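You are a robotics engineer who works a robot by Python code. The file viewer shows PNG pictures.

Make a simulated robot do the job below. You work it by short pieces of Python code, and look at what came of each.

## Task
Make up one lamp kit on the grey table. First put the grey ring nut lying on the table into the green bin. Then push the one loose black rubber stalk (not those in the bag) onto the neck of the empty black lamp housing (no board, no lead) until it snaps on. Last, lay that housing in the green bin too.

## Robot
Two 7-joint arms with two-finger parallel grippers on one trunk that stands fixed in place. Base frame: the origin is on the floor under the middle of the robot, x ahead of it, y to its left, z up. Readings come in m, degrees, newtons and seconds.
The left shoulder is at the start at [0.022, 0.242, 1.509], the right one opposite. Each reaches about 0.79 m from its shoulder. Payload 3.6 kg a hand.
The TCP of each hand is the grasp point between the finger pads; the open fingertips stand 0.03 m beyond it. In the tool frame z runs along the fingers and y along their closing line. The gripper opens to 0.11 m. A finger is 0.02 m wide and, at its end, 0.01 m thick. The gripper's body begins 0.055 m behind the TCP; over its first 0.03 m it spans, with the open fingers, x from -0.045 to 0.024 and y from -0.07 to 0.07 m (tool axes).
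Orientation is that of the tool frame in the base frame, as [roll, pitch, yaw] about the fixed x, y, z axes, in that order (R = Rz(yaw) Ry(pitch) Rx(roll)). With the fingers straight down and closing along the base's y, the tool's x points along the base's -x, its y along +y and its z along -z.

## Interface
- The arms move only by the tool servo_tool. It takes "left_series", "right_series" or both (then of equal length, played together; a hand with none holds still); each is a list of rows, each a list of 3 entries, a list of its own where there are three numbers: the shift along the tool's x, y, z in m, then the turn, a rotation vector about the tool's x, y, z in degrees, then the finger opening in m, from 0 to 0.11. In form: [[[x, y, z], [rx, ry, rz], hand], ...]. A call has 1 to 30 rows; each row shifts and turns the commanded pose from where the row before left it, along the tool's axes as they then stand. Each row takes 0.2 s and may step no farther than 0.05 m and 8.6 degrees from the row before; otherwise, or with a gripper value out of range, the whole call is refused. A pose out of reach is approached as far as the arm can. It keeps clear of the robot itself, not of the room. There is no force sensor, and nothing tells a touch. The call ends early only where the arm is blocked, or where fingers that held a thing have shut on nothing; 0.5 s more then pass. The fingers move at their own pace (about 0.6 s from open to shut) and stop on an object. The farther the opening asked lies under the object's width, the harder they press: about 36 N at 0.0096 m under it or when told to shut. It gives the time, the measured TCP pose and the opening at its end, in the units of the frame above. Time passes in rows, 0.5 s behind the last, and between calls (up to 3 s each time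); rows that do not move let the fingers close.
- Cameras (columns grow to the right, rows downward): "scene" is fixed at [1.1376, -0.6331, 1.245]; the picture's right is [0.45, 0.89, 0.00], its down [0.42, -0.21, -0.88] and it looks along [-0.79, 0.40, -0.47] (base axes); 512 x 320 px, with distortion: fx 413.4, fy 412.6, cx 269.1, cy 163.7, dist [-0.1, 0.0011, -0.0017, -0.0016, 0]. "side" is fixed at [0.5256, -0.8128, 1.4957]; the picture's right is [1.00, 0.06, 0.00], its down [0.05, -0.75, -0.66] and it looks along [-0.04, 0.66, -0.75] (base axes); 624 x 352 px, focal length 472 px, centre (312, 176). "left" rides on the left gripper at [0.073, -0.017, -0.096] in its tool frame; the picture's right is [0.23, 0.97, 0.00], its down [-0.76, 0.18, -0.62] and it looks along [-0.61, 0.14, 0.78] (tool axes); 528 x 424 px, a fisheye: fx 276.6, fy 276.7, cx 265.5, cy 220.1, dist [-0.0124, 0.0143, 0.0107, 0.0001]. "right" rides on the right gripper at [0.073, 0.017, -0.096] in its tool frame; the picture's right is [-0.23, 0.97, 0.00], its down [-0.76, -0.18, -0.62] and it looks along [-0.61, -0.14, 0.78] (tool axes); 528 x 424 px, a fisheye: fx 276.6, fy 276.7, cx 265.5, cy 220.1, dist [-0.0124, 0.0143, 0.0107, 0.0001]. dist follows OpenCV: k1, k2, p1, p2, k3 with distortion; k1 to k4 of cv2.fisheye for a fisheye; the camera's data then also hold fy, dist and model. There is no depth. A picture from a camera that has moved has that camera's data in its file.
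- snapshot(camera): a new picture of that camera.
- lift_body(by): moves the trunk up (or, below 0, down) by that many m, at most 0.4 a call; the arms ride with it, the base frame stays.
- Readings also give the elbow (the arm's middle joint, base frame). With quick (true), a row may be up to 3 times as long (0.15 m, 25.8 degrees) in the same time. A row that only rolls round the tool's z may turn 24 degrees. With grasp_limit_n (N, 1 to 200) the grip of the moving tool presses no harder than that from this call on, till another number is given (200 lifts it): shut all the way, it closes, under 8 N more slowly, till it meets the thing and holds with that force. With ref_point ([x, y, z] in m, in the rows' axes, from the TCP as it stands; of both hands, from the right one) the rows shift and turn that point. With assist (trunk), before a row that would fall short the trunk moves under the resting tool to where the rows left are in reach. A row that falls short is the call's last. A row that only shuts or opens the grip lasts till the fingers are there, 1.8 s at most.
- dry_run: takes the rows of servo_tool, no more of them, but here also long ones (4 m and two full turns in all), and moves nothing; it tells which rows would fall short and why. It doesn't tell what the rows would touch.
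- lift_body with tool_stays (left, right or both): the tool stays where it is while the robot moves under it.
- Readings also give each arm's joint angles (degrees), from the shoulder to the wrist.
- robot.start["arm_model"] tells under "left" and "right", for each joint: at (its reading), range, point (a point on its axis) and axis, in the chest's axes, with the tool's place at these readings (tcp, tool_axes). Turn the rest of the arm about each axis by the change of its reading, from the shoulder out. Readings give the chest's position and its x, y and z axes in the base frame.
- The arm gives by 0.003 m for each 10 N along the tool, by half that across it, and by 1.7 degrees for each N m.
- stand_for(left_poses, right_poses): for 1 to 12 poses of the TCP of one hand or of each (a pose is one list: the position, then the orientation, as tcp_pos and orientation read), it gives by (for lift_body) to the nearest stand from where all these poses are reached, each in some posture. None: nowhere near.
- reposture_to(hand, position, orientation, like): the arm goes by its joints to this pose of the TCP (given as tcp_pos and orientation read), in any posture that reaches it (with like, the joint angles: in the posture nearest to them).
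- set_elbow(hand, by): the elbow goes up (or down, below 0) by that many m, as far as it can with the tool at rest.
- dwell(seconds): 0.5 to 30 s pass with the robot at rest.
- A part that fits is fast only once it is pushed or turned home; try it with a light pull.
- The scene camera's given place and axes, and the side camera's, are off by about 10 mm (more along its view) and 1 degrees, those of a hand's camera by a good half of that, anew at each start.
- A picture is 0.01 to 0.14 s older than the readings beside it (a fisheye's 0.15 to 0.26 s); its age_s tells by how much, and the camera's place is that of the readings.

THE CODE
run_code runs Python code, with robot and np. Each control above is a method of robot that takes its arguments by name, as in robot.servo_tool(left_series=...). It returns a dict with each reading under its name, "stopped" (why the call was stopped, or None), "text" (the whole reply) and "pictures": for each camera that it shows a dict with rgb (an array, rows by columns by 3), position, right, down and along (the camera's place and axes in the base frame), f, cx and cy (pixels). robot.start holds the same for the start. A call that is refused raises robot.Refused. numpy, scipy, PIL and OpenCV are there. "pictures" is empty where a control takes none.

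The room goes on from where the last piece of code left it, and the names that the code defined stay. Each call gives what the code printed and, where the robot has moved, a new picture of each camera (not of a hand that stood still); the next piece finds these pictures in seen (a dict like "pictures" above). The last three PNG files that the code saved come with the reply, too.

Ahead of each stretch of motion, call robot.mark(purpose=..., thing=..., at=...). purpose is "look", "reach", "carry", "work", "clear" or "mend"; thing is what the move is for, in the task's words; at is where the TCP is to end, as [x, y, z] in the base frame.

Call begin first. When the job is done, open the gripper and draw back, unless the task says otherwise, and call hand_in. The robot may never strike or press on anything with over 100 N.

Request:
begin()

```text
The code runs in /workdir/runs/start0.
time_s: 0.0
left_tcp_pos: [0.2812, -0.0478, 1.0164]
left_orientation: [-180.0, 0.1, -179.9]
left_opening: 0.11
left_joint angles: [15.6, -4.6, -56.7, 81.8, 48.6, -115.3, 95.3]
left_elbow: [0.1218, 0.1919, 1.2135]
right_tcp_pos: [0.2812, -0.3003, 1.0294]
right_orientation: [-179.9, 0.0, -179.9]
right_opening: 0.1099
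right_joint angles: [12.0, 54.8, -51.2, 109.8, 69.1, -88.1, 72.4]
right_elbow: [0.0773, -0.4858, 1.3186]
trunk travel left (down, up): [-0.622, 0.141]
chest position: [0.0022, -0.0, 1.5082]
chest axes: [[1.0, 0.0, -0.0051], [0.0, 1.0, 0.0002], [0.0051, -0.0002, 1.0]]
at 0 s; pictures: scene, right, left, side
```

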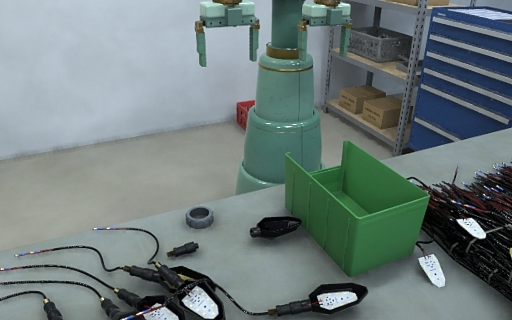

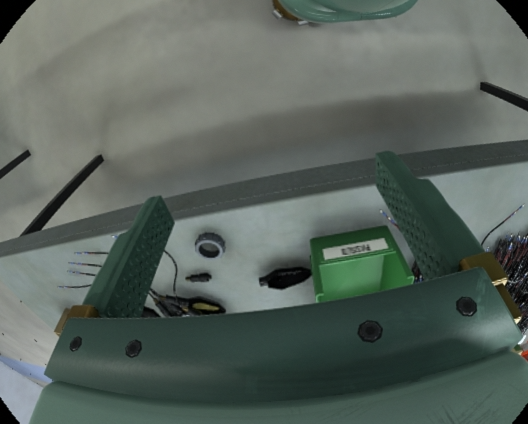

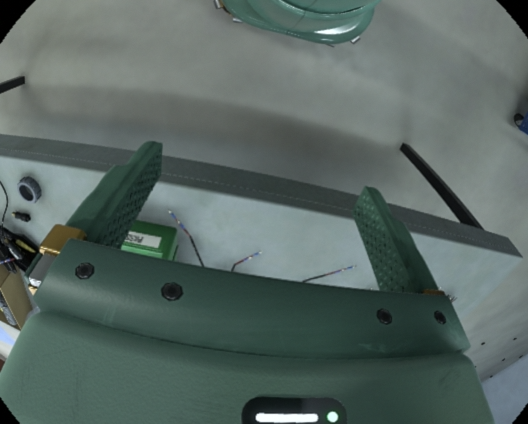

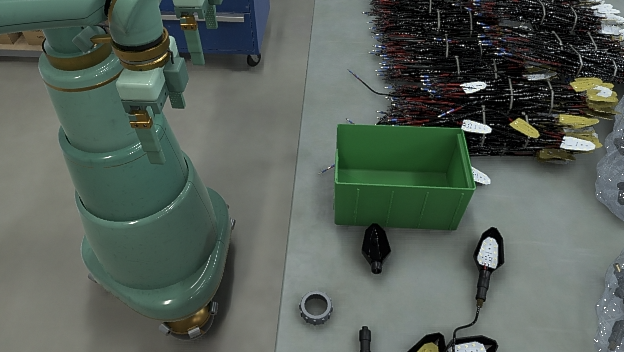

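```python
import cv2, json
from PIL import Image
print(robot.start.keys())
for k,p in robot.start['pictures'].items():
    print(k,{a:b for a,b in p.items() if a!='rgb'})
print(robot.start['arm_model'])
def crop(p,box,s,name):
    im=Image.fromarray(p['rgb'] if isinstance(p,dict) else p).crop(box)
    im=im.resize((im.width*s,im.height*s),Image.BICUBIC); im.save(name)
P0=robot.start['pictures']
crop(P0['scene'],(140,180,330,300),6,'a.png')
crop(P0['side'],(280,200,450,352),6,'b.png')
crop(P0['right'],(160,210,340,320),6,'c.png')
```

```text
dict_keys(['stopped', 'text', 'time_s', 'left_tcp_pos', 'left_orientation', 'left_opening', 'left_joint angles', 'left_elbow', 'right_tcp_pos', 'right_orientation', 'right_opening', 'right_joint angles', 'right_elbow', 'trunk travel left (down, up)', 'chest position', 'chest axes', 'pictures', 'arm_model'])
scene {'position': array([ 1.1376, -0.6331,  1.245 ]), 'right': array([0.4511, 0.8925, 0.    ]), 'down': array([ 0.4226, -0.2136, -0.8808]), 'along': array([-0.7861,  0.3973, -0.4735]), 'f': 413.4, 'cx': 269.1, 'cy': 163.7, 'fy': 412.6, 'dist': array([-0.1   ,  0.0011, -0.0017, -0.0016,  0.    ]), 'model': 'radial', 'age_s': 0.036}
right {'position': array([ 0.2087, -0.2839,  1.1232]), 'right': array([ 2.247e-01,  9.744e-01, -6.000e-04]), 'down': array([ 0.7619, -0.1754,  0.6235]), 'along': array([ 0.6074, -0.1406, -0.7818]), 'f': 276.6, 'cx': 265.5, 'cy': 220.1, 'fy': 276.7, 'dist': array([-0.0124,  0.0143,  0.0107,  0.0001]), 'model': 'fisheye', 'age_s': 0.17}
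left {'position': array([ 0.2062, -0.0636,  1.1139]), 'right': array([-0.2262,  0.9741,  0.0018]), 'down': array([0.7624, 0.1759, 0.6227]), 'along': array([ 0.6063,  0.1422, -0.7824]), 'f': 276.6, 'cx': 265.5, 'cy': 220.1, 'fy': 276.7, 'dist': array([-0.0124,  0.0143,  0.0107,  0.0001]), 'model': 'fisheye', 'age_s': 0.216}
side {'position': array([ 0.5256, -0.8128,  1.4957]), 'right': array([0.998 , 0.0638, 0.    ]), 'down': array([ 0.0478, -0.7472, -0.6628]), 'along': array([-0.0423,  0.6615, -0.7488]), 'f': 471.9, 'cx': 312.0, 'cy': 176.0, 'age_s': 0.052}
{'left': {'at': [15.58, -4.62, -56.73, 81.78, 48.57, -115.29, 95.26], 'range': [[-66.0, 170.0], [-23.0, 147.0], [-147.0, 147.0], [2.0, 144.0], [-164.0, 164.0], [-164.0, 164.0], [-172.0, 172.0]], 'point': [[0.0196, 0.174, 0.0002], [0.0196, 0.242, 0.0002], [0.0447, 0.2344, -0.0897], [0.1181, 0.1925, -0.2931], [0.1738, 0.1166, -0.315], [0.2802, -0.0472, -0.3007], [0.2805, -0.0472, -0.3557]], 'axis': [[0.0, -1.0, 0.0002], [0.9632, 0.0001, 0.2688], [-0.2679, 0.0807, 0.9601], [-0.8172, -0.5468, -0.1821], [-0.5433, 0.8363, -0.073], [-0.8648, 0.0795, 0.4958], [-0.005, 0.0001, 1.0]], 'slides': [False, False, False, False, False, False, False], 'tcp': [0.2811, -0.0472, -0.4907], 'tool_axes': [[-1.0, 0.0001, -0.005], [0.0001, 1.0, -0.0001], [0.005, -0.0001, -1.0]]}, 'right': {'at': [12.03, 54.8, -51.19, 109.8, 69.12, -88.12, 72.41], 'range': [[-66.0, 170.0], [-23.0, 147.0], [-147.0, 147.0], [2.0, 144.0], [-164.0, 164.0], [-164.0, 164.0], [-172.0, 172.0]], 'point': [[0.0196, -0.1734, 0.0003], [0.0196, -0.2414, 0.0003], [0.0309, -0.3179, -0.0525], [0.0789, -0.4833, -0.1899], [0.1505, -0.4368, -0.2353], [0.2799, -0.2999, -0.2886], [0.2802, -0.2999, -0.3436]], 'axis': [[0.0, -1.0, 0.0002], [-0.978, 0.0, -0.2086], [0.1203, -0.8172, -0.5637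], [0.6552, -0.3612, 0.6635], [0.661, 0.6994, -0.272], [0.8288, -0.2606, -0.4952], [0.0056, -0.0013, -1.0]], 'slides': [False, False, False, False, False, False, False], 'tcp': [0.281, -0.3001, -0.4786], 'tool_axes': [[-1.0, -0.002, -0.0056], [-0.002, 1.0, -0.0013], [0.0056, -0.0013, -1.0]]}}
at 0 s; pictures: a.png, b.png, c.png
```

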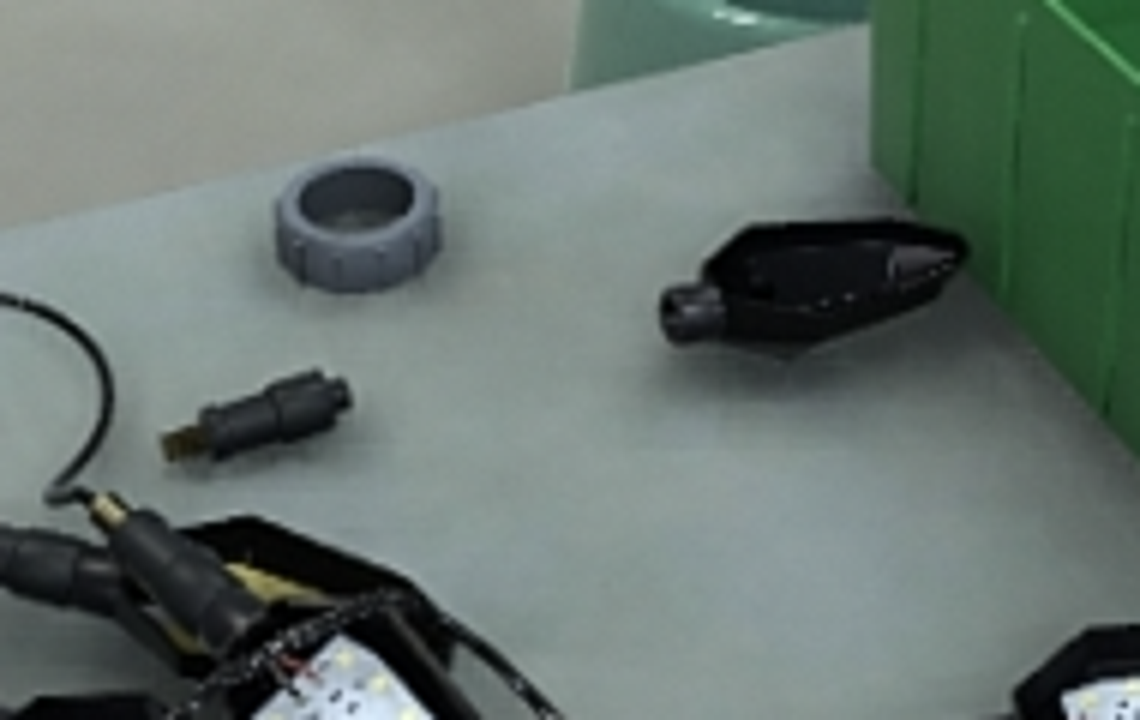

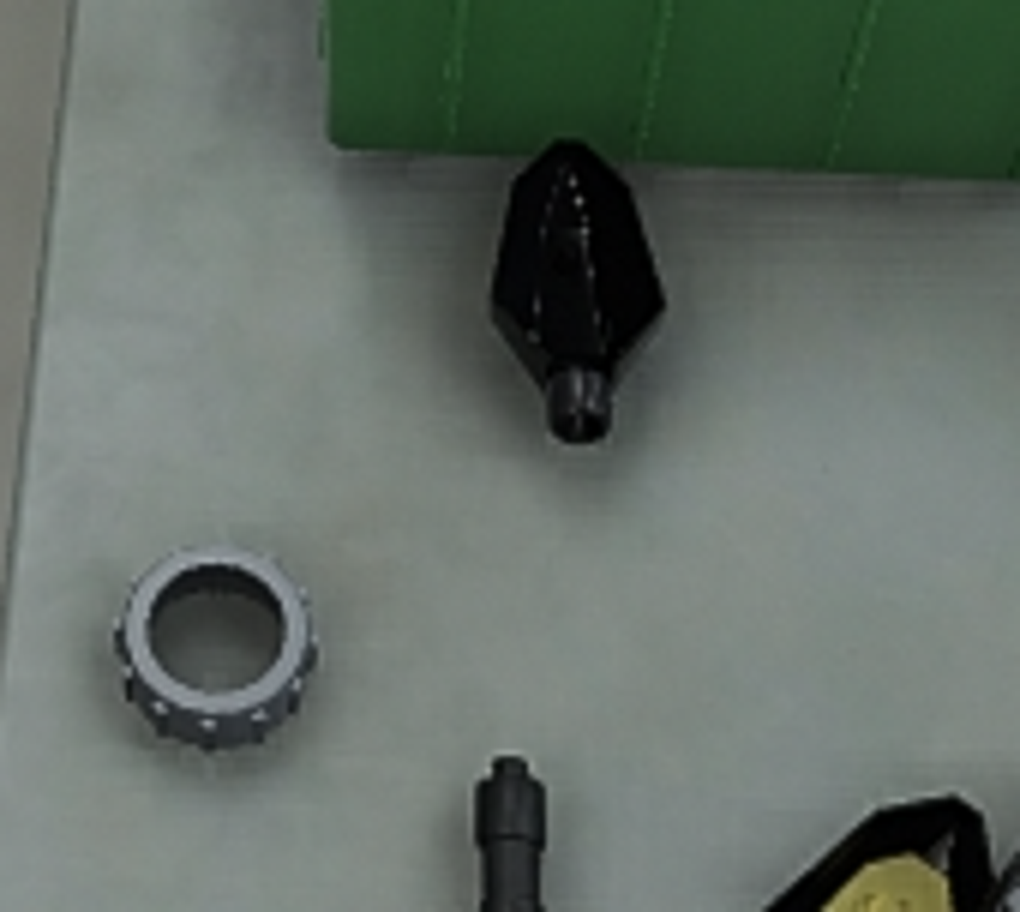

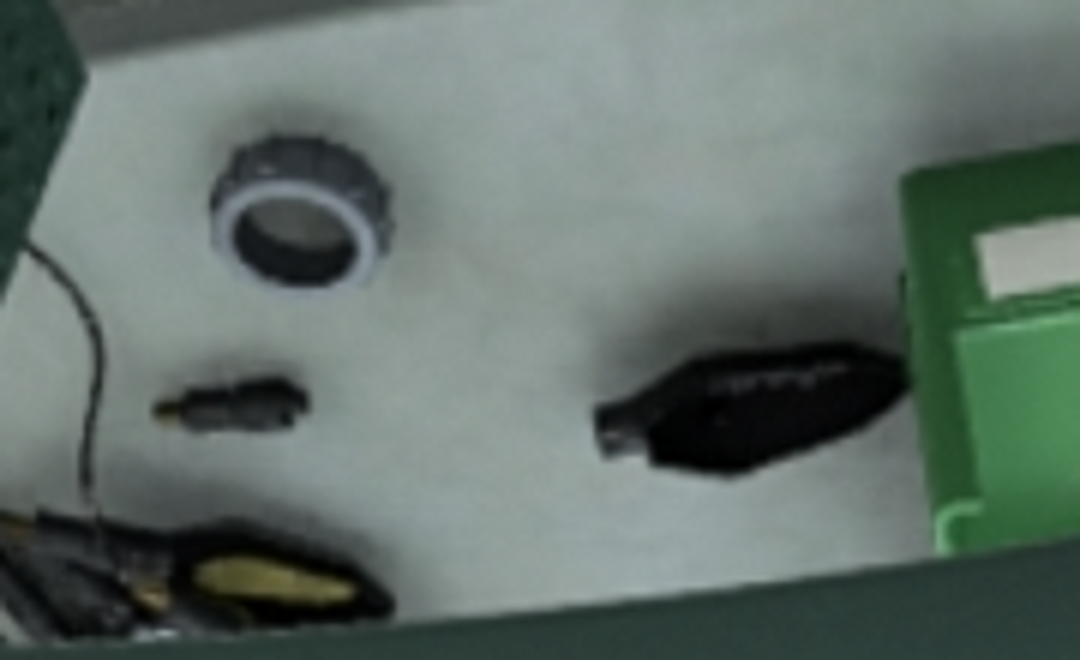

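```python
from scipy.spatial.transform import Rotation as Rot
from scipy.optimize import least_squares
def KD(p):
    return np.array([[p['f'],0,p['cx']],[0,p.get('fy',p['f']),p['cy']],[0,0,1.]]), np.array(p.get('dist',np.zeros(5)),float)
def Rc(p):
    M=np.array([p['right'],p['down'],p['along']]); u,s,v=np.linalg.svd(M); return u@v
def ray(p,uv):
    K,D=KD(p); a=np.array(uv,float).reshape(1,1,2)
    n=(cv2.fisheye.undistortPoints(a,K,D) if p.get('model')=='fisheye' else cv2.undistortPoints(a,K,D)).ravel()
    d=Rc(p).T@np.array([n[0],n[1],1]); return np.array(p['position']),d/np.linalg.norm(d)
def proj(p,X):
    K,D=KD(p); X=np.array(X,float); c=(X.reshape(-1,3)-p['position'])@Rc(p).T
    if p.get('model')=='fisheye': o=cv2.fisheye.projectPoints(c.reshape(-1,1,3),np.zeros(3),np.zeros(3),K,D)[0]
    else: o=cv2.projectPoints(c,np.zeros(3),np.zeros(3),K,D)[0]
    return o.reshape(X.shape[:-1]+(2,))
def onz(p,uv,z):
    o,d=ray(p,uv); return o+d*(z-o[2])/d[2]
def tri(obs):
    A=np.zeros((3,3));b=np.zeros(3)
    for p,uv in obs:
        o,d=ray(p,uv);M=np.eye(3)-np.outer(d,d);A+=M;b+=M@o
    X=np.linalg.solve(A,b)
    return X,[np.round(proj(p,X)-uv,1) for p,uv in obs]
np.set_printoptions(precision=4,suppress=True)
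sc,sd,rt,lf=P0['scene'],P0['side'],P0['right'],P0['left']
A=lambda x,y:(140+x/6-.5,180+y/6-.5)
B=lambda x,y:(280+x/6-.5,200+y/6-.5)
C=lambda x,y:(160+x/6-.5,210+y/6-.5)
print('nut top',tri([(sc,A(357,196)),(sd,B(216,628)),(rt,C(296,236))]))
print('neck end',tri([(sc,A(675,316)),(sd,B(579,422)),(rt,C(598,432))]))
print('housing tip',tri([(sc,A(968,245)),(sd,B(568,142)),(rt,C(912,375))]))
print('stalk +y end',tri([(sc,A(345,392)),(sd,B(510,765)),(rt,C(309,403))]))
print('stalk brass end',tri([(sc,A(167,447)),(rt,C(153,410))]))
crop(sc,(270,125,450,290),6,'a.png')
crop(sd,(320,110,500,240),6,'b.png')
crop(rt,(290,210,430,320),6,'c.png')
```

```text
nut top (array([ 0.5069, -0.4593,  0.7907]), [array([1.8, 2.3]), array([-1.1, -3. ]), array([-3.7,  0.7])])
neck end (array([ 0.6064, -0.3938,  0.793 ]), [array([2.3, 0.8]), array([-0.7, -1.5]), array([-2.9,  0. ])])
housing tip (array([ 0.6065, -0.2935,  0.7879]), [array([ 2.3, -0.1]), array([-0.4, -1.1]), array([-3. , -0.5])])
stalk +y end (array([ 0.5869, -0.489 ,  0.782 ]), [array([2.7, 2.2]), array([-0.7, -2.9]), array([-4. ,  0.3])])
stalk brass end (array([ 0.5822, -0.5407,  0.7811]), [array([2.5, 0.4]), array([-2.1,  0.1])])
at 0 s; pictures: a.png, b.png, c.png
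```

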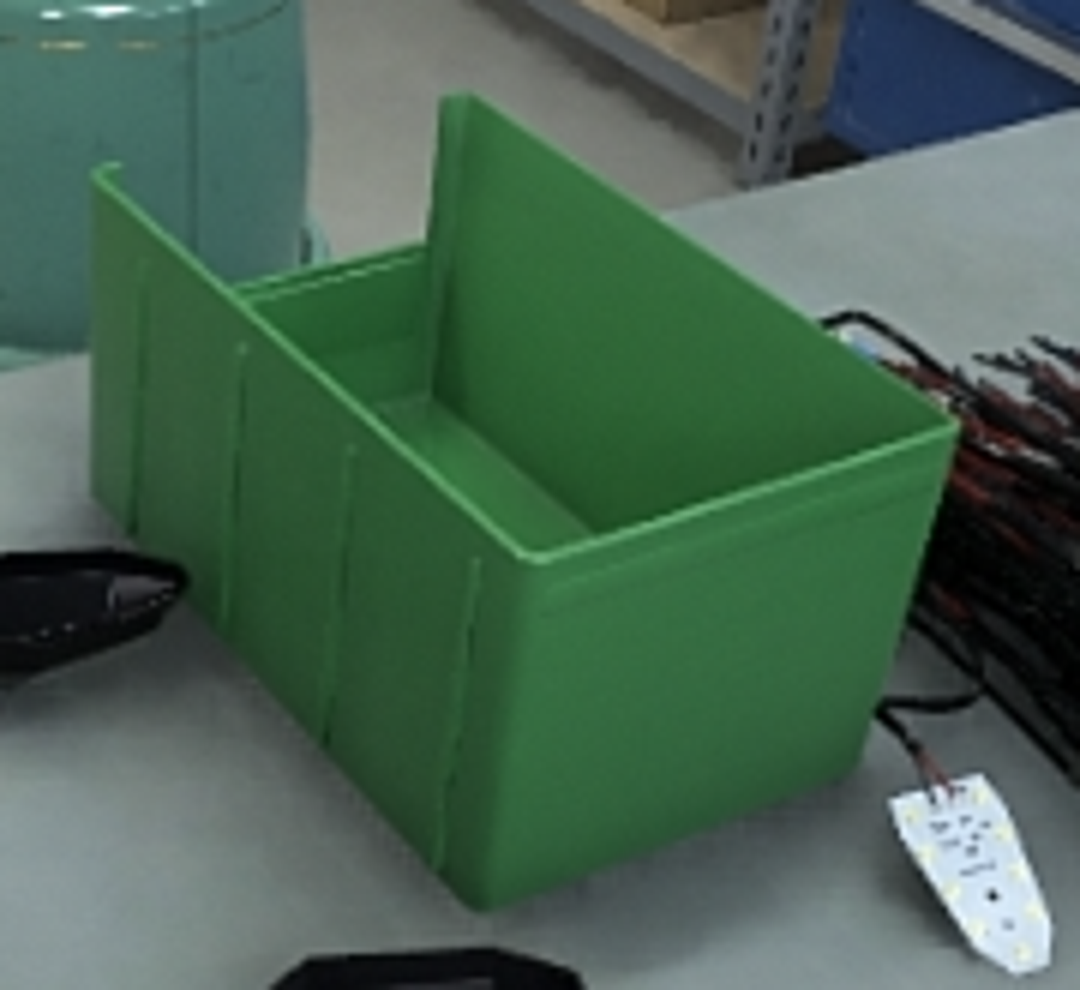

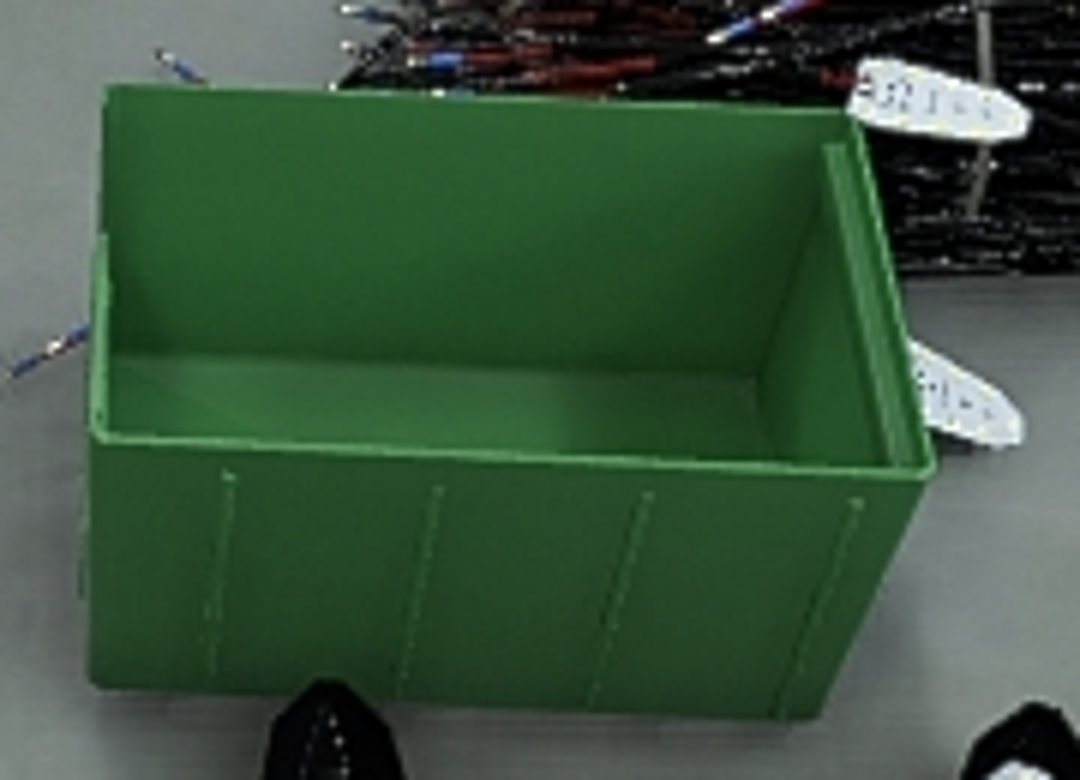

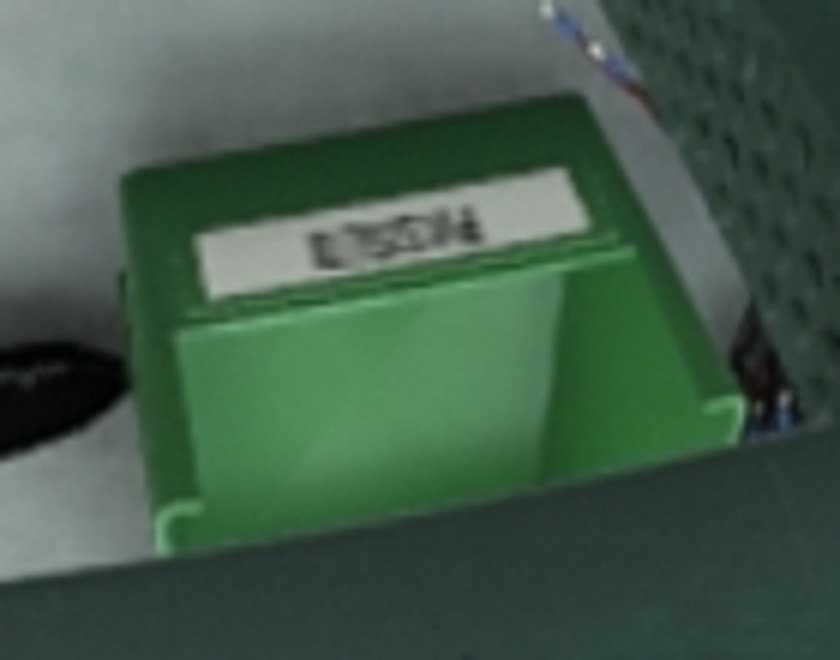

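```python
A2=lambda x,y:(270+x/6-.5,125+y/6-.5)
B2=lambda x,y:(320+x/6-.5,110+y/6-.5)
C2=lambda x,y:(290+x/6-.5,210+y/6-.5)
print('top near -y',tri([(sc,A2(96,170)),(sd,B2(95,437)),(rt,C2(162,514))]))
print('top near +y',tri([(sc,A2(466,93)),(sd,B2(107,88)),(rt,C2(741,399))]))
print('top far -y',tri([(sc,A2(530,560)),(sd,B2(930,474))]))
print('top far +y',tri([(sc,A2(957,424)),(sd,B2(853,114))]))
print('bot near -y',tri([(sc,A2(92,495)),(sd,B2(90,685)),(rt,C2(122,176))]))
print('bot far -y',tri([(sc,A2(484,912)),(sd,B2(820,720))]))
for pose in ([0.507,-0.459,0.80,180,0,180],[0.6,-0.2,0.85,180,0,180],[0.587,-0.51,0.80,180,0,90],[0.587,-0.51,0.80,180,0,-90]):
    print(pose,robot.stand_for(right_poses=[pose])['text'])
for pose in ([0.606,-0.35,0.80,180,0,90],[0.606,-0.35,0.80,180,0,-90]):
    print(pose,robot.stand_for(left_poses=[pose])['text'])
crop(sc,(0,220,260,320),5,'a.png')
crop(sc,(250,270,380,320),8,'b.png')
crop(sd,(400,210,530,352),7,'c.png')
```

```text
top near -y (array([ 0.5317, -0.2894,  0.8942]), [array([1.3, 0. ]), array([ 0.1, -1.6]), array([-3.2, -1. ])])
top near +y (array([ 0.531 , -0.1449,  0.8935]), [array([ 1.6, -1.3]), array([ 0.1, -0.8]), array([-3.3, -1.8])])
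top far -y (array([ 0.7616, -0.2969,  0.896 ]), [array([ 1.3, -1.3]), array([-0.1,  1.6])])
top far +y (array([ 0.7616, -0.1512,  0.8937]), [array([ 1.9, -2. ]), array([-0.5,  2.3])])
bot near -y (array([ 0.5347, -0.2876,  0.7728]), [array([ 2.2, -0.2]), array([ 0.1, -1.4]), array([-3.8, -1. ])])
bot far -y (array([ 0.7591, -0.2948,  0.777 ]), [array([ 0.8, -0.7]), array([-0. ,  0.9])])
[0.507, -0.459, 0.8, 180, 0, 180] by: -0.4
[0.6, -0.2, 0.85, 180, 0, 180] by: -0.5
[0.587, -0.51, 0.8, 180, 0, 90] by: -0.6
[0.587, -0.51, 0.8, 180, 0, -90] by: -0.6
[0.606, -0.35, 0.8, 180, 0, 90] by: None
[0.606, -0.35, 0.8, 180, 0, -90] by: None
at 0 s; pictures: scene, side, a.png, b.png, c.png
```

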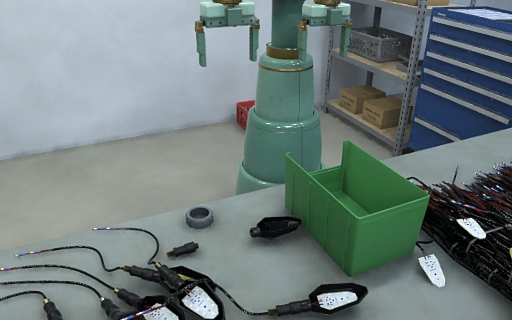

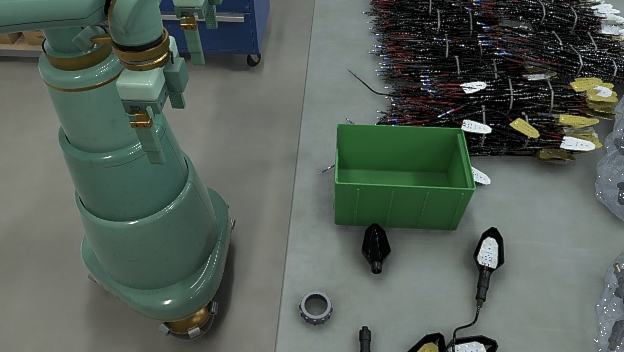

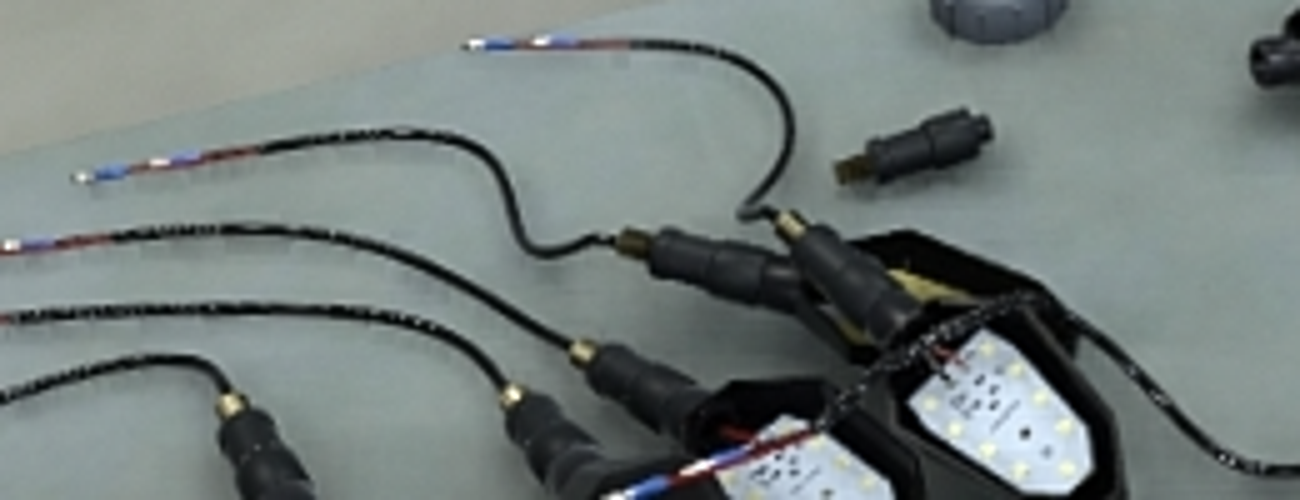

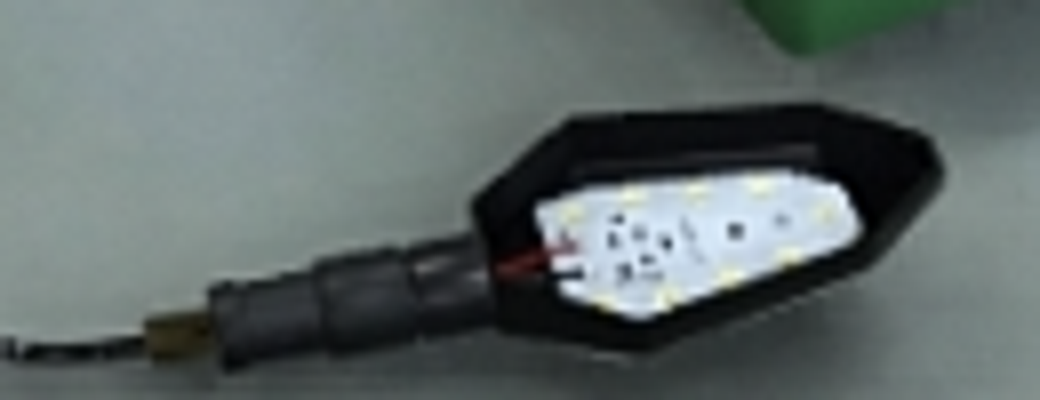

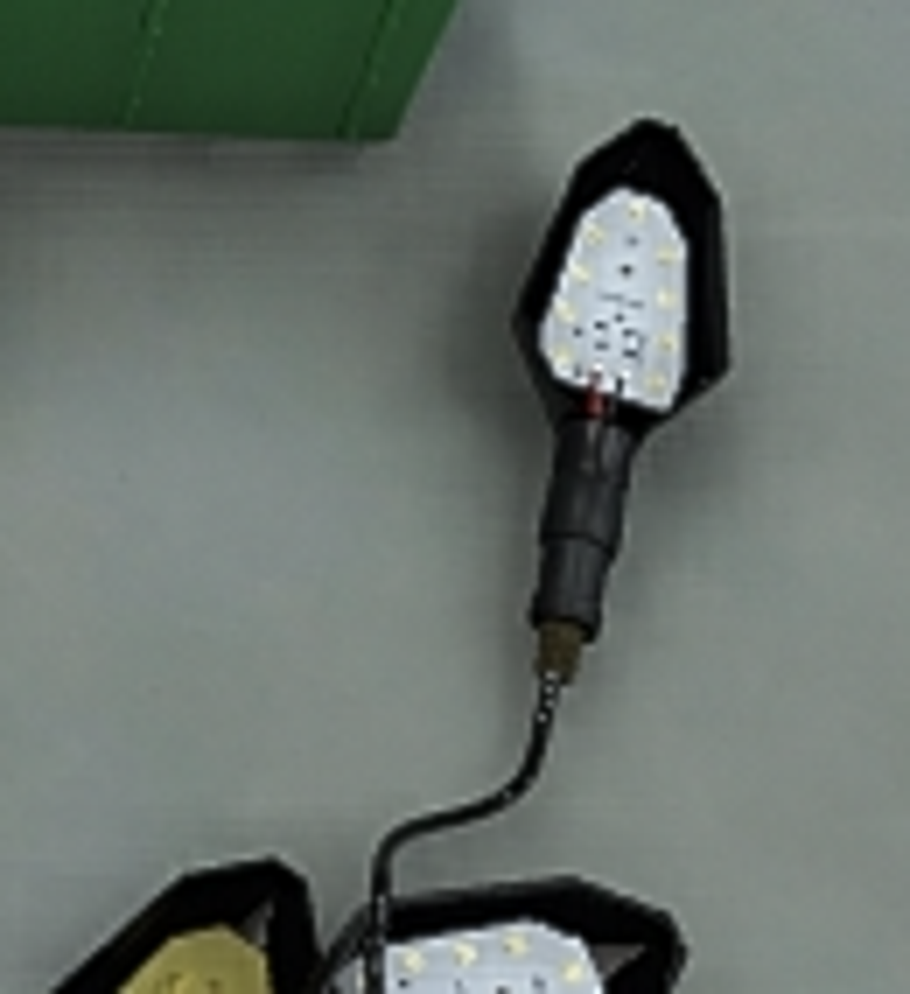

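```python
crop(sc,(185,0,365,80),7,'a.png')
crop(sd,(90,0,240,175),6,'b.png')
def ori(R): return list(Rot.from_matrix(R).as_euler('xyz',degrees=True))
def Rof(o): return Rot.from_euler('xyz',o,degrees=True).as_matrix()
def Rzx(z,x):
    z=np.array(z,float);z/=np.linalg.norm(z);x=np.array(x,float);x-=z*(x@z);x/=np.linalg.norm(x);return np.column_stack([x,np.cross(z,x),z])
for x in (0.55,0.6,0.62,0.65,0.7,0.75):
    print(x,robot.stand_for(right_poses=[[x,-0.242,0.805,180,0,180]])['text'])
for t in (30,45,60,75):
    a=np.radians(t)
    for az in (0,-45,-90):
        b=np.radians(az)
        R=Rzx([np.sin(a)*np.cos(b),np.sin(a)*np.sin(b),-np.cos(a)],[0,0,1])
        print(t,az,robot.stand_for(left_poses=[[0.6,-0.34,0.805]+ori(R)])['text'])
r=robot.dry_run(right_series=[[[-0.226,-0.159,0.22],[0,0,0],0.08]])
print(r['text'])
```

```text
0.55 by: -0.4
0.6 by: -0.5
0.62 by: -0.5
0.65 by: -0.6
0.7 by: -0.6
0.75 by: -0.6
30 0 by: None
30 -45 by: None
30 -90 by: None
45 0 by: None
45 -45 by: None
45 -90 by: None
60 0 by: None
60 -45 by: None
60 -90 by: None
75 0 by: None
75 -45 by: None
75 -90 by: -0.6
right hand would fall short: row 1 (row 1: the arm is stretched; short by 0.136 m and 0.0 degrees; the last pose is in reach with the trunk moved by -0.3 m; with assist the robot looks for a place from which the rows are in reach)
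at 0 s; pictures: scene, side, a.png, b.png
```

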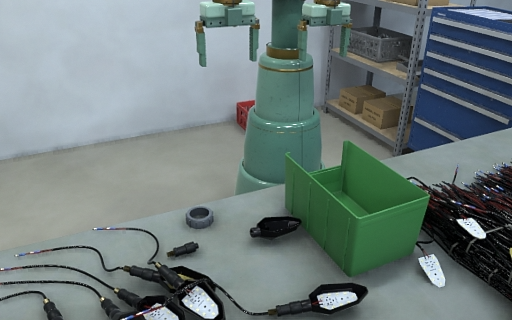

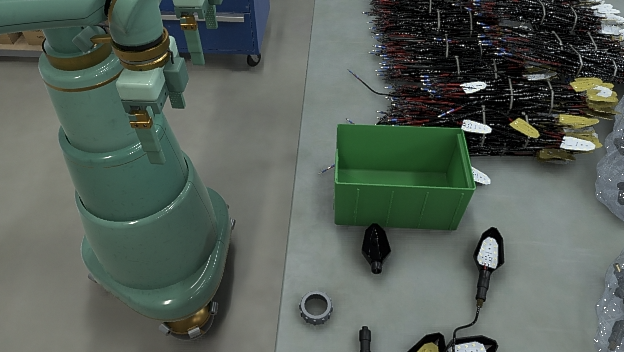

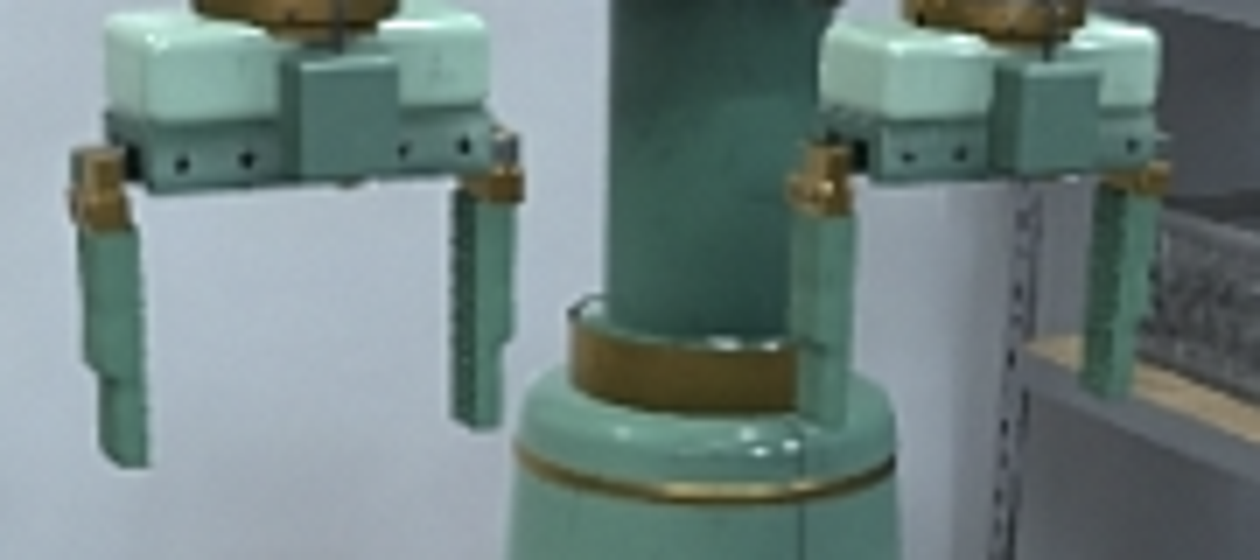

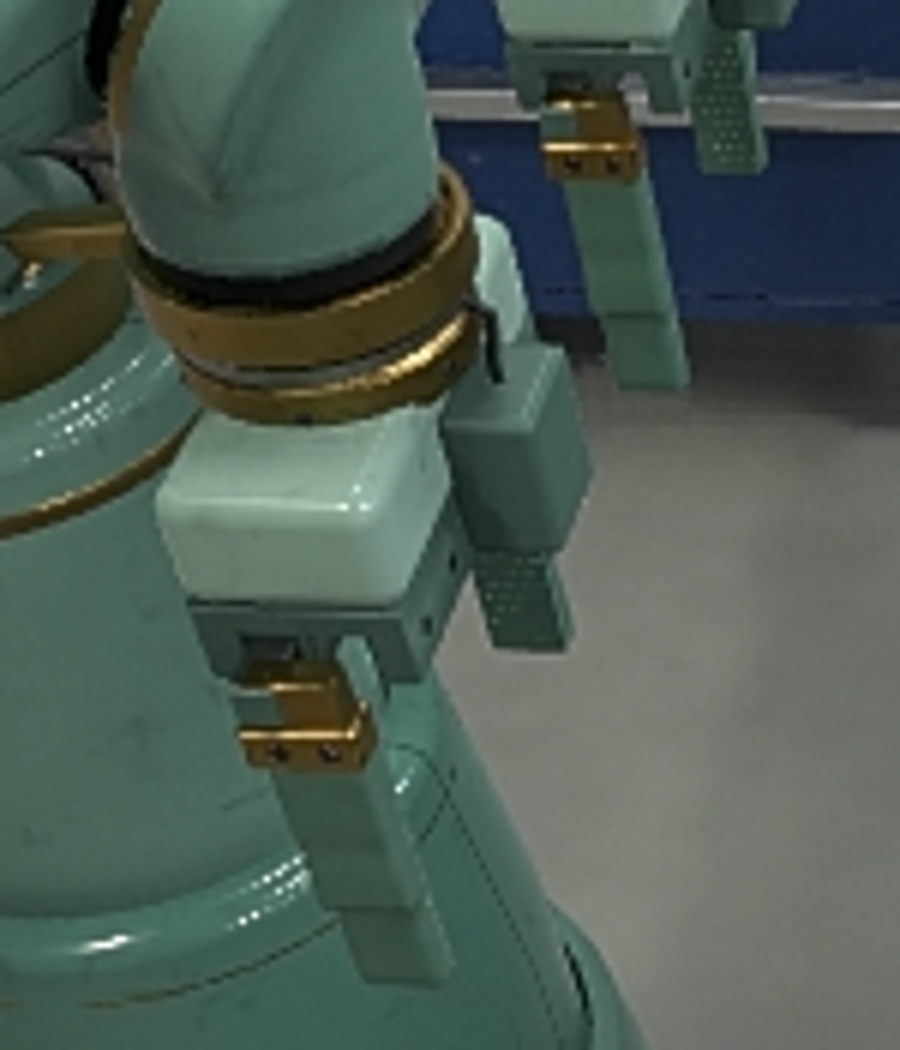

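```python
from scipy.spatial.transform import Slerp
AM=robot.start['arm_model']
last=robot.start
def pose(h,r=None):
    r=r or last; return np.array(r[h+'_tcp_pos'],float),Rof(r[h+'_orientation'])
def rowto(p0,R0,p1,R1,g):
    return [[float(v) for v in R0.T@(np.array(p1)-p0)],[float(v) for v in Rot.from_matrix(R0.T@R1).as_rotvec(degrees=True)],float(g)]
def down(yaw): return Rof([180,0,yaw])
p0,R0=pose('right')
for nm,p,R in [('stalk',[0.585,-0.515,0.804],down(-95)),('neck',[0.606,-0.39,0.81],down(-90)),('bin',[0.625,-0.22,0.81],down(180)),('binhi',[0.625,-0.22,0.97],down(180))]:
    print(nm,robot.dry_run(right_series=[rowto(p0,R0,p,R,0.05)])['text'])
# probe the reach at each stand
for z in (0.805,0.95):
  out=[]
  for x in np.arange(0.50,0.92,0.02):
    out.append((round(float(x),2),robot.stand_for(right_poses=[[float(x),-0.242,z,180,0,180]]).get('by')))
  print(z,out)
```

```text
stalk right hand would fall short: row 1 (row 1: the arm is stretched; short by 0.213 m and 41.0 degrees; the last pose is in reach with the trunk moved by -0.45 m; with assist the robot looks for a place from which the rows are in reach)
neck right hand would fall short: row 1 (row 1: the arm is stretched; short by 0.188 m and 42.0 degrees; the last pose is in reach with the trunk moved by -0.4 m; with assist the robot looks for a place from which the rows are in reach)
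bin right hand would fall short: row 1 (row 1: the arm is stretched; short by 0.193 m and 0.0 degrees; the last pose is in reach with the trunk moved by -0.4 m; with assist the robot looks for a place from which the rows are in reach)
binhi right hand would fall short: row 1 (row 1: the arm is stretched; short by 0.104 m and 0.0 degrees; the last pose is in reach with the trunk moved by -0.2 m; with assist the robot looks for a place from which the rows are in reach)
0.805 [(0.5, -0.3), (0.52, -0.4), (0.54, -0.4), (0.56, -0.4), (0.58, -0.5), (0.6, -0.5), (0.62, -0.5), (0.64, -0.6), (0.66, -0.6), (0.68, -0.6), (0.7, -0.6), (0.72, -0.6), (0.74, -0.6), (0.76, None), (0.78, None), (0.8, None), (0.82, None), (0.84, None), (0.86, None), (0.88, None), (0.9, None)]
0.95 [(0.5, -0.3), (0.52, -0.3), (0.54, -0.3), (0.56, -0.4), (0.58, -0.4), (0.6, -0.5), (0.62, -0.5), (0.64, -0.6), (0.66, -0.6), (0.68, -0.6), (0.7, -0.6), (0.72, None), (0.74, None), (0.76, None), (0.78, None), (0.8, None), (0.82, None), (0.84, None), (0.86, None), (0.88, None), (0.9, None)]
at 0 s; pictures: scene, side
```

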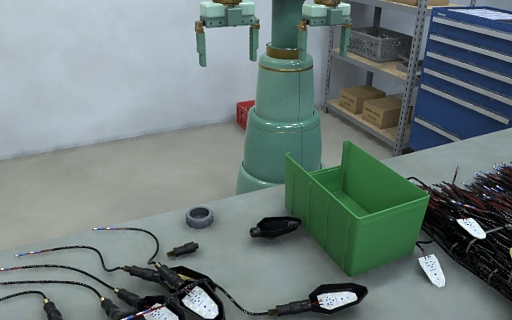

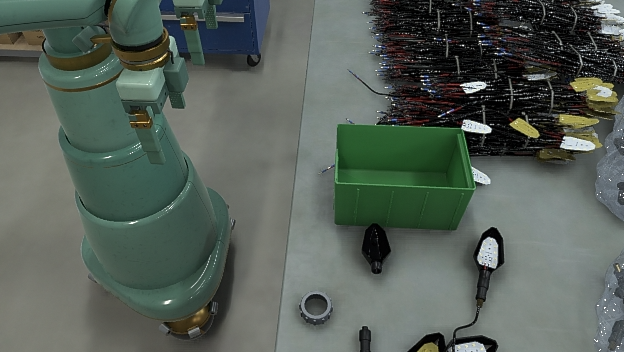

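```python
robot.mark(purpose='reach',thing='grey ring nut',at=[0.507,-0.459,0.806])
r=robot.lift_body(by=-0.09); print(r['text'])
last=robot.lift_body(by=-0.40,tool_stays='both'); print(last['text'])
```

```text
time_s: 1.7
left_tcp_pos: [0.2806, -0.0475, 0.9259]
left_orientation: [-180.0, 0.1, -179.9]
left_opening: 0.11
left_joint angles: [15.5, -4.5, -56.8, 82.8, 48.3, -115.9, 95.7]
left_elbow: [0.1191, 0.1941, 1.1219]
right_tcp_pos: [0.2801, -0.3004, 0.9385]
right_orientation: [-179.9, 0.0, -179.9]
right_opening: 0.1099
right_joint angles: [14.0, 56.2, -53.7, 110.8, 68.9, -86.7, 73.4]
right_elbow: [0.0871, -0.4876, 1.2323]
trunk travel left (down, up): [-0.532, 0.231]
chest position: [0.0065, -0.0003, 1.4196]
chest axes: [[0.9998, 0.0, -0.0188], [0.0, 1.0, 0.0001], [0.0188, -0.0001, 0.9998]]
time_s: 2.6
left_tcp_pos: [0.2811, -0.0472, 0.926]
left_orientation: [-180.0, 0.1, -179.9]
left_opening: 0.11
left_joint angles: [15.0, -4.9, -55.5, 85.9, 49.9, -120.7, 97.7]
left_elbow: [0.119, 0.1913, 1.1089]
left hand out of reach, approached as far as the arm can: row 1
right_tcp_pos: [0.281, -0.3018, 0.9387]
right_orientation: [-179.9, 0.0, -179.9]
right_opening: 0.1099
right_joint angles: [14.7, 57.8, -53.4, 113.7, 70.6, -88.5, 75.3]
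right_elbow: [0.0874, -0.4925, 1.2271]
trunk travel left (down, up): [-0.517, 0.247]
chest position: [0.0099, -0.0004, 1.4035]
chest axes: [[0.9997, 0.0, -0.0227], [0.0, 1.0, 0.0001], [0.0227, -0.0001, 0.9997]]
at 3 s; pictures: scene, right, left, side
```

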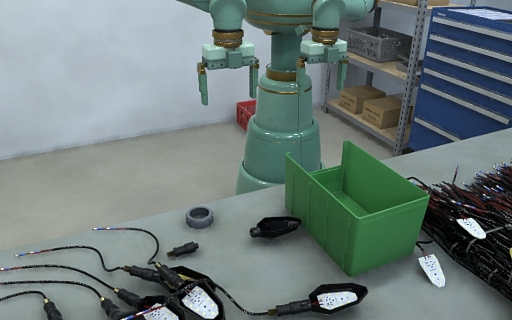

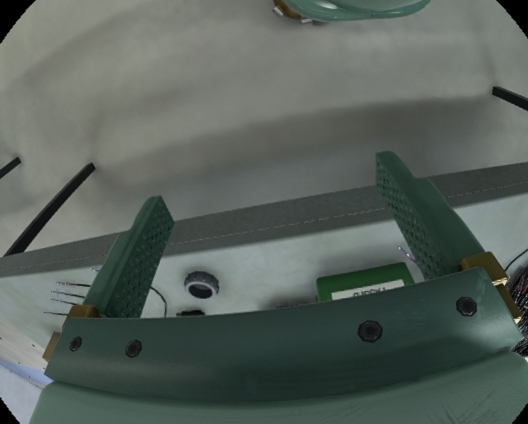

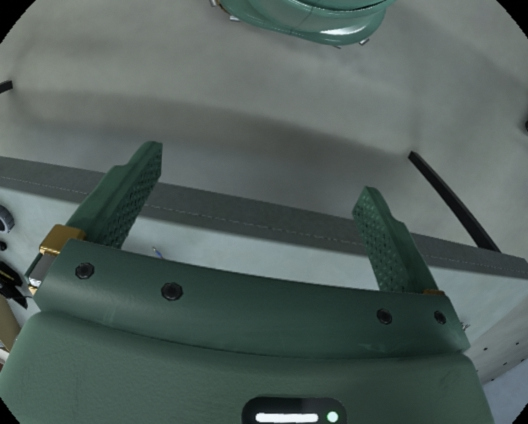

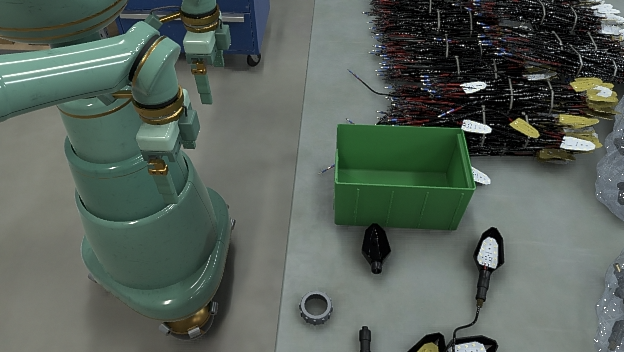

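```python
from scipy.interpolate import PchipInterpolator
from scipy.spatial.transform import RotationSpline
HIST=[('start',robot.start,P0),('lift',last,dict(seen))]
def sample(h,wps,N,g0=None,start=None):
    """wps: list of (p,R,g); returns N poses on a smooth path with gentle start and stop"""
    p0,R0=start or pose(h); g0=last[h+'_opening'] if g0 is None else g0
    P=np.array([p0]+[w[0] for w in wps],float); Rs=Rot.from_matrix([R0]+[w[1] for w in wps]); G=[min(g0,0.11)]+[w[2] for w in wps]
    d=[max(np.linalg.norm(P[i+1]-P[i]),(Rs[i].inv()*Rs[i+1]).magnitude()*0.25,1e-4) for i in range(len(wps))]
    s=np.r_[0,np.cumsum(d)]
    k=np.arange(N)+0.5; ramp=min(2.5,N/2); w=np.minimum(1,np.minimum(k,N-k)/ramp)
    t=np.clip(np.cumsum(w)/w.sum()*s[-1],0,s[-1])
    return list(zip(PchipInterpolator(s,P)(t),Slerp(s,Rs)(t).as_matrix(),np.interp(t,s,G))),p0,R0
def rows_for(h,wps,N=None,g0=None,step=0.045,ang=8.3,start=None):
    for n in ([N] if N else range(1,31)):
        S,p,R=sample(h,wps,n,g0,start); rows=[]
        for q,Q,g in S: rows.append(rowto(p,R,q,Q,g)); p,R=q,Q
        if N or all(np.linalg.norm(r[0])<=step and np.linalg.norm(r[1])<=ang for r in rows): return rows
    raise ValueError('too long')
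def brief(r):
    print('stopped',r['stopped'],'t',r['time_s'])
    for l in r['text'].split('\n')[1:]:
        if not l.startswith(('trunk','chest axes')): print(' ',l)
def go(**kw):
    global last
    last=robot.servo_tool(**kw); brief(last); return last
def Lor(az,pitch=0):
    a=np.radians(az);b=np.radians(pitch)
    return Rzx([np.cos(a)*np.cos(b),np.sin(a)*np.cos(b),-np.sin(b)],[np.sin(a),-np.cos(a),0])
Lr=rows_for('left',[([0.50,0.0,1.06],Lor(-40),0.07)])
Rr=rows_for('right',[([0.455,-0.435,0.935],down(180),0.085)],N=len(Lr))
print(len(Lr),robot.dry_run(left_series=Lr,right_series=Rr)['text'])
```

```text
15 every row is in reach
at 3 s; pictures: scene, side
```

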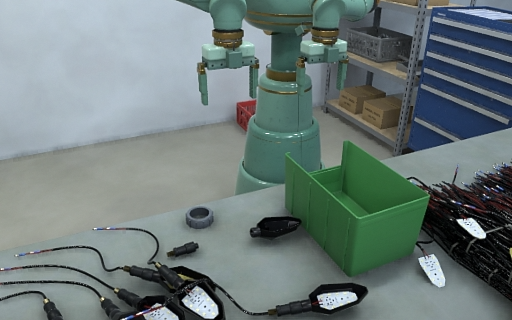

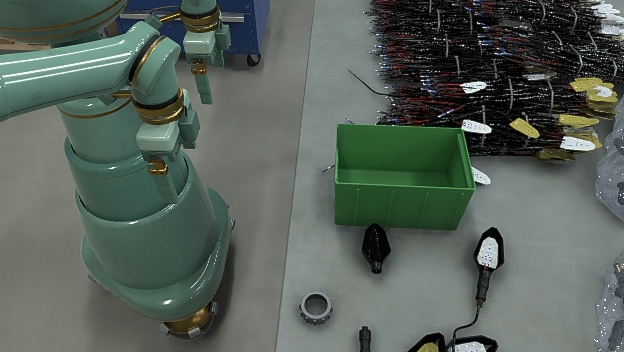

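```python
robot.mark(purpose='reach',thing='grey ring nut',at=[0.507,-0.459,0.806])
go(left_series=Lr,right_series=Rr)
last=robot.lift_body(by=-0.385,tool_stays='both'); print(last['text'])
```

```text
stopped None t 6.2
  left_tcp_pos: [0.5011, -0.0006, 1.0586]
  left_orientation: [-90.0, -0.1, -130.1]
  left_opening: 0.0702
  left_joint angles: [19.1, 16.0, -48.6, 82.9, 48.9, 8.1, 61.3]
  left_elbow: [0.1434, 0.3081, 1.1153]
  right_tcp_pos: [0.4551, -0.4326, 0.9346]
  right_orientation: [179.8, 0.0, 179.8]
  right_opening: 0.0854
  right_joint angles: [36.7, 44.8, -46.7, 62.3, 84.0, -87.1, 33.4]
  right_elbow: [0.1846, -0.4477, 1.2218]
  left joints allow a turn about the tool's z of: [340.0, -140.0]
  right joints allow a turn about the tool's z of: [140.0, -200.0]
  chest position: [0.0103, -0.0004, 1.4035]
time_s: 10.0
left_tcp_pos: [0.5008, -0.0022, 1.0613]
left_orientation: [-90.0, -0.1, -130.1]
left_opening: 0.0702
left_joint angles: [15.5, -5.2, -21.7, 123.6, 39.5, -53.6, 84.0]
left_elbow: [0.1383, 0.206, 0.8876]
left hand out of reach, approached as far as the arm can: row 1
right_tcp_pos: [0.4551, -0.4331, 0.9349]
right_orientation: [179.8, 0.1, 179.8]
right_opening: 0.0854
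right_joint angles: [51.3, 67.8, -42.8, 99.0, 113.7, -116.5, 62.7]
right_elbow: [0.1778, -0.5218, 1.1074]
trunk travel left (down, up): [-0.307, 0.456]
chest position: [0.0503, -0.0011, 1.1954]
chest axes: [[0.9901, 0.0, -0.1405], [0.0, 1.0, 0.0002], [0.1405, -0.0002, 0.9901]]
at 10 s; pictures: scene, right, left, side
```

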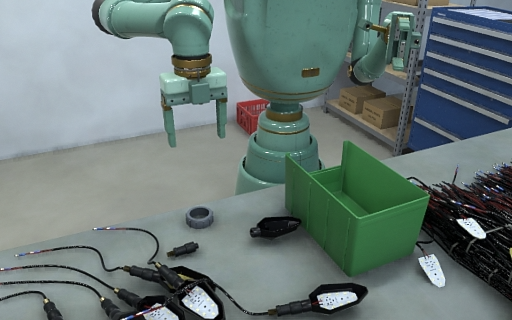

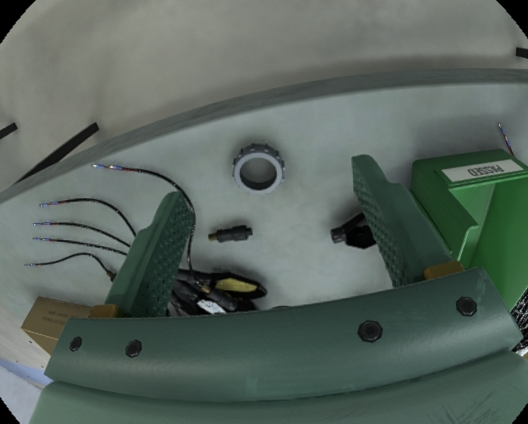

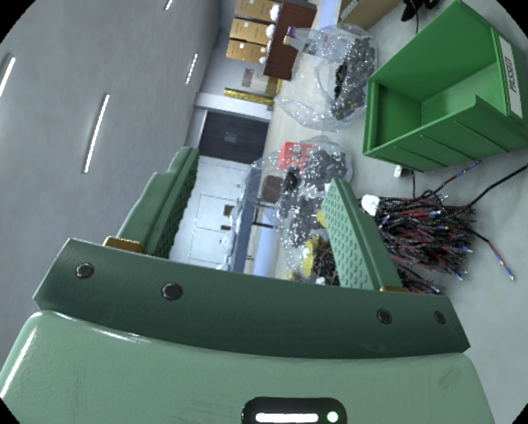

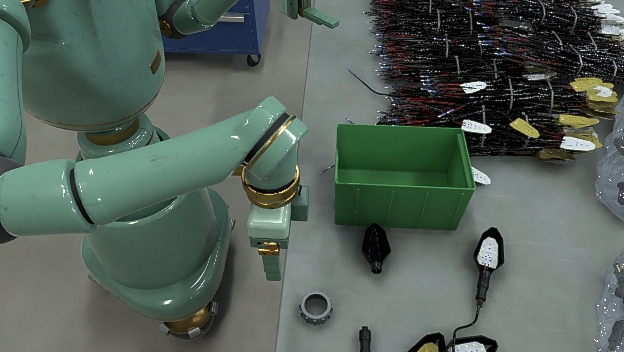

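```python
HIST.append(('pre',last,dict(seen)))
P1=dict(seen)
p0,R0=pose('right')
for nm,p,R in [('nut',[0.507,-0.459,0.804],down(180)),('stalk',[0.585,-0.515,0.804],down(-95)),('stalkhi',[0.585,-0.515,0.88],down(-95)),('neck',[0.606,-0.39,0.81],down(-90)),('bin',[0.63,-0.22,0.81],down(180)),('binhi',[0.63,-0.22,0.97],down(180))]:
    print(nm,robot.dry_run(right_series=[rowto(p0,R0,p,R,0.05)])['text'])
crop(P1['right'],(195,130,305,255),8,'a.png')
crop(P1['right'],(315,195,395,265),10,'b.png')
```

```text
nut every row is in reach
stalk right hand would fall short: row 1 (row 1: the arm is stretched; short by 0.012 m and 5.0 degrees; the last pose is in reach with the trunk moved by -0.1 m; with assist the robot looks for a place from which the rows are in reach)
stalkhi every row is in reach
neck every row is in reach
bin every row is in reach
binhi every row is in reach
at 10 s; pictures: scene, side, a.png, b.png
```

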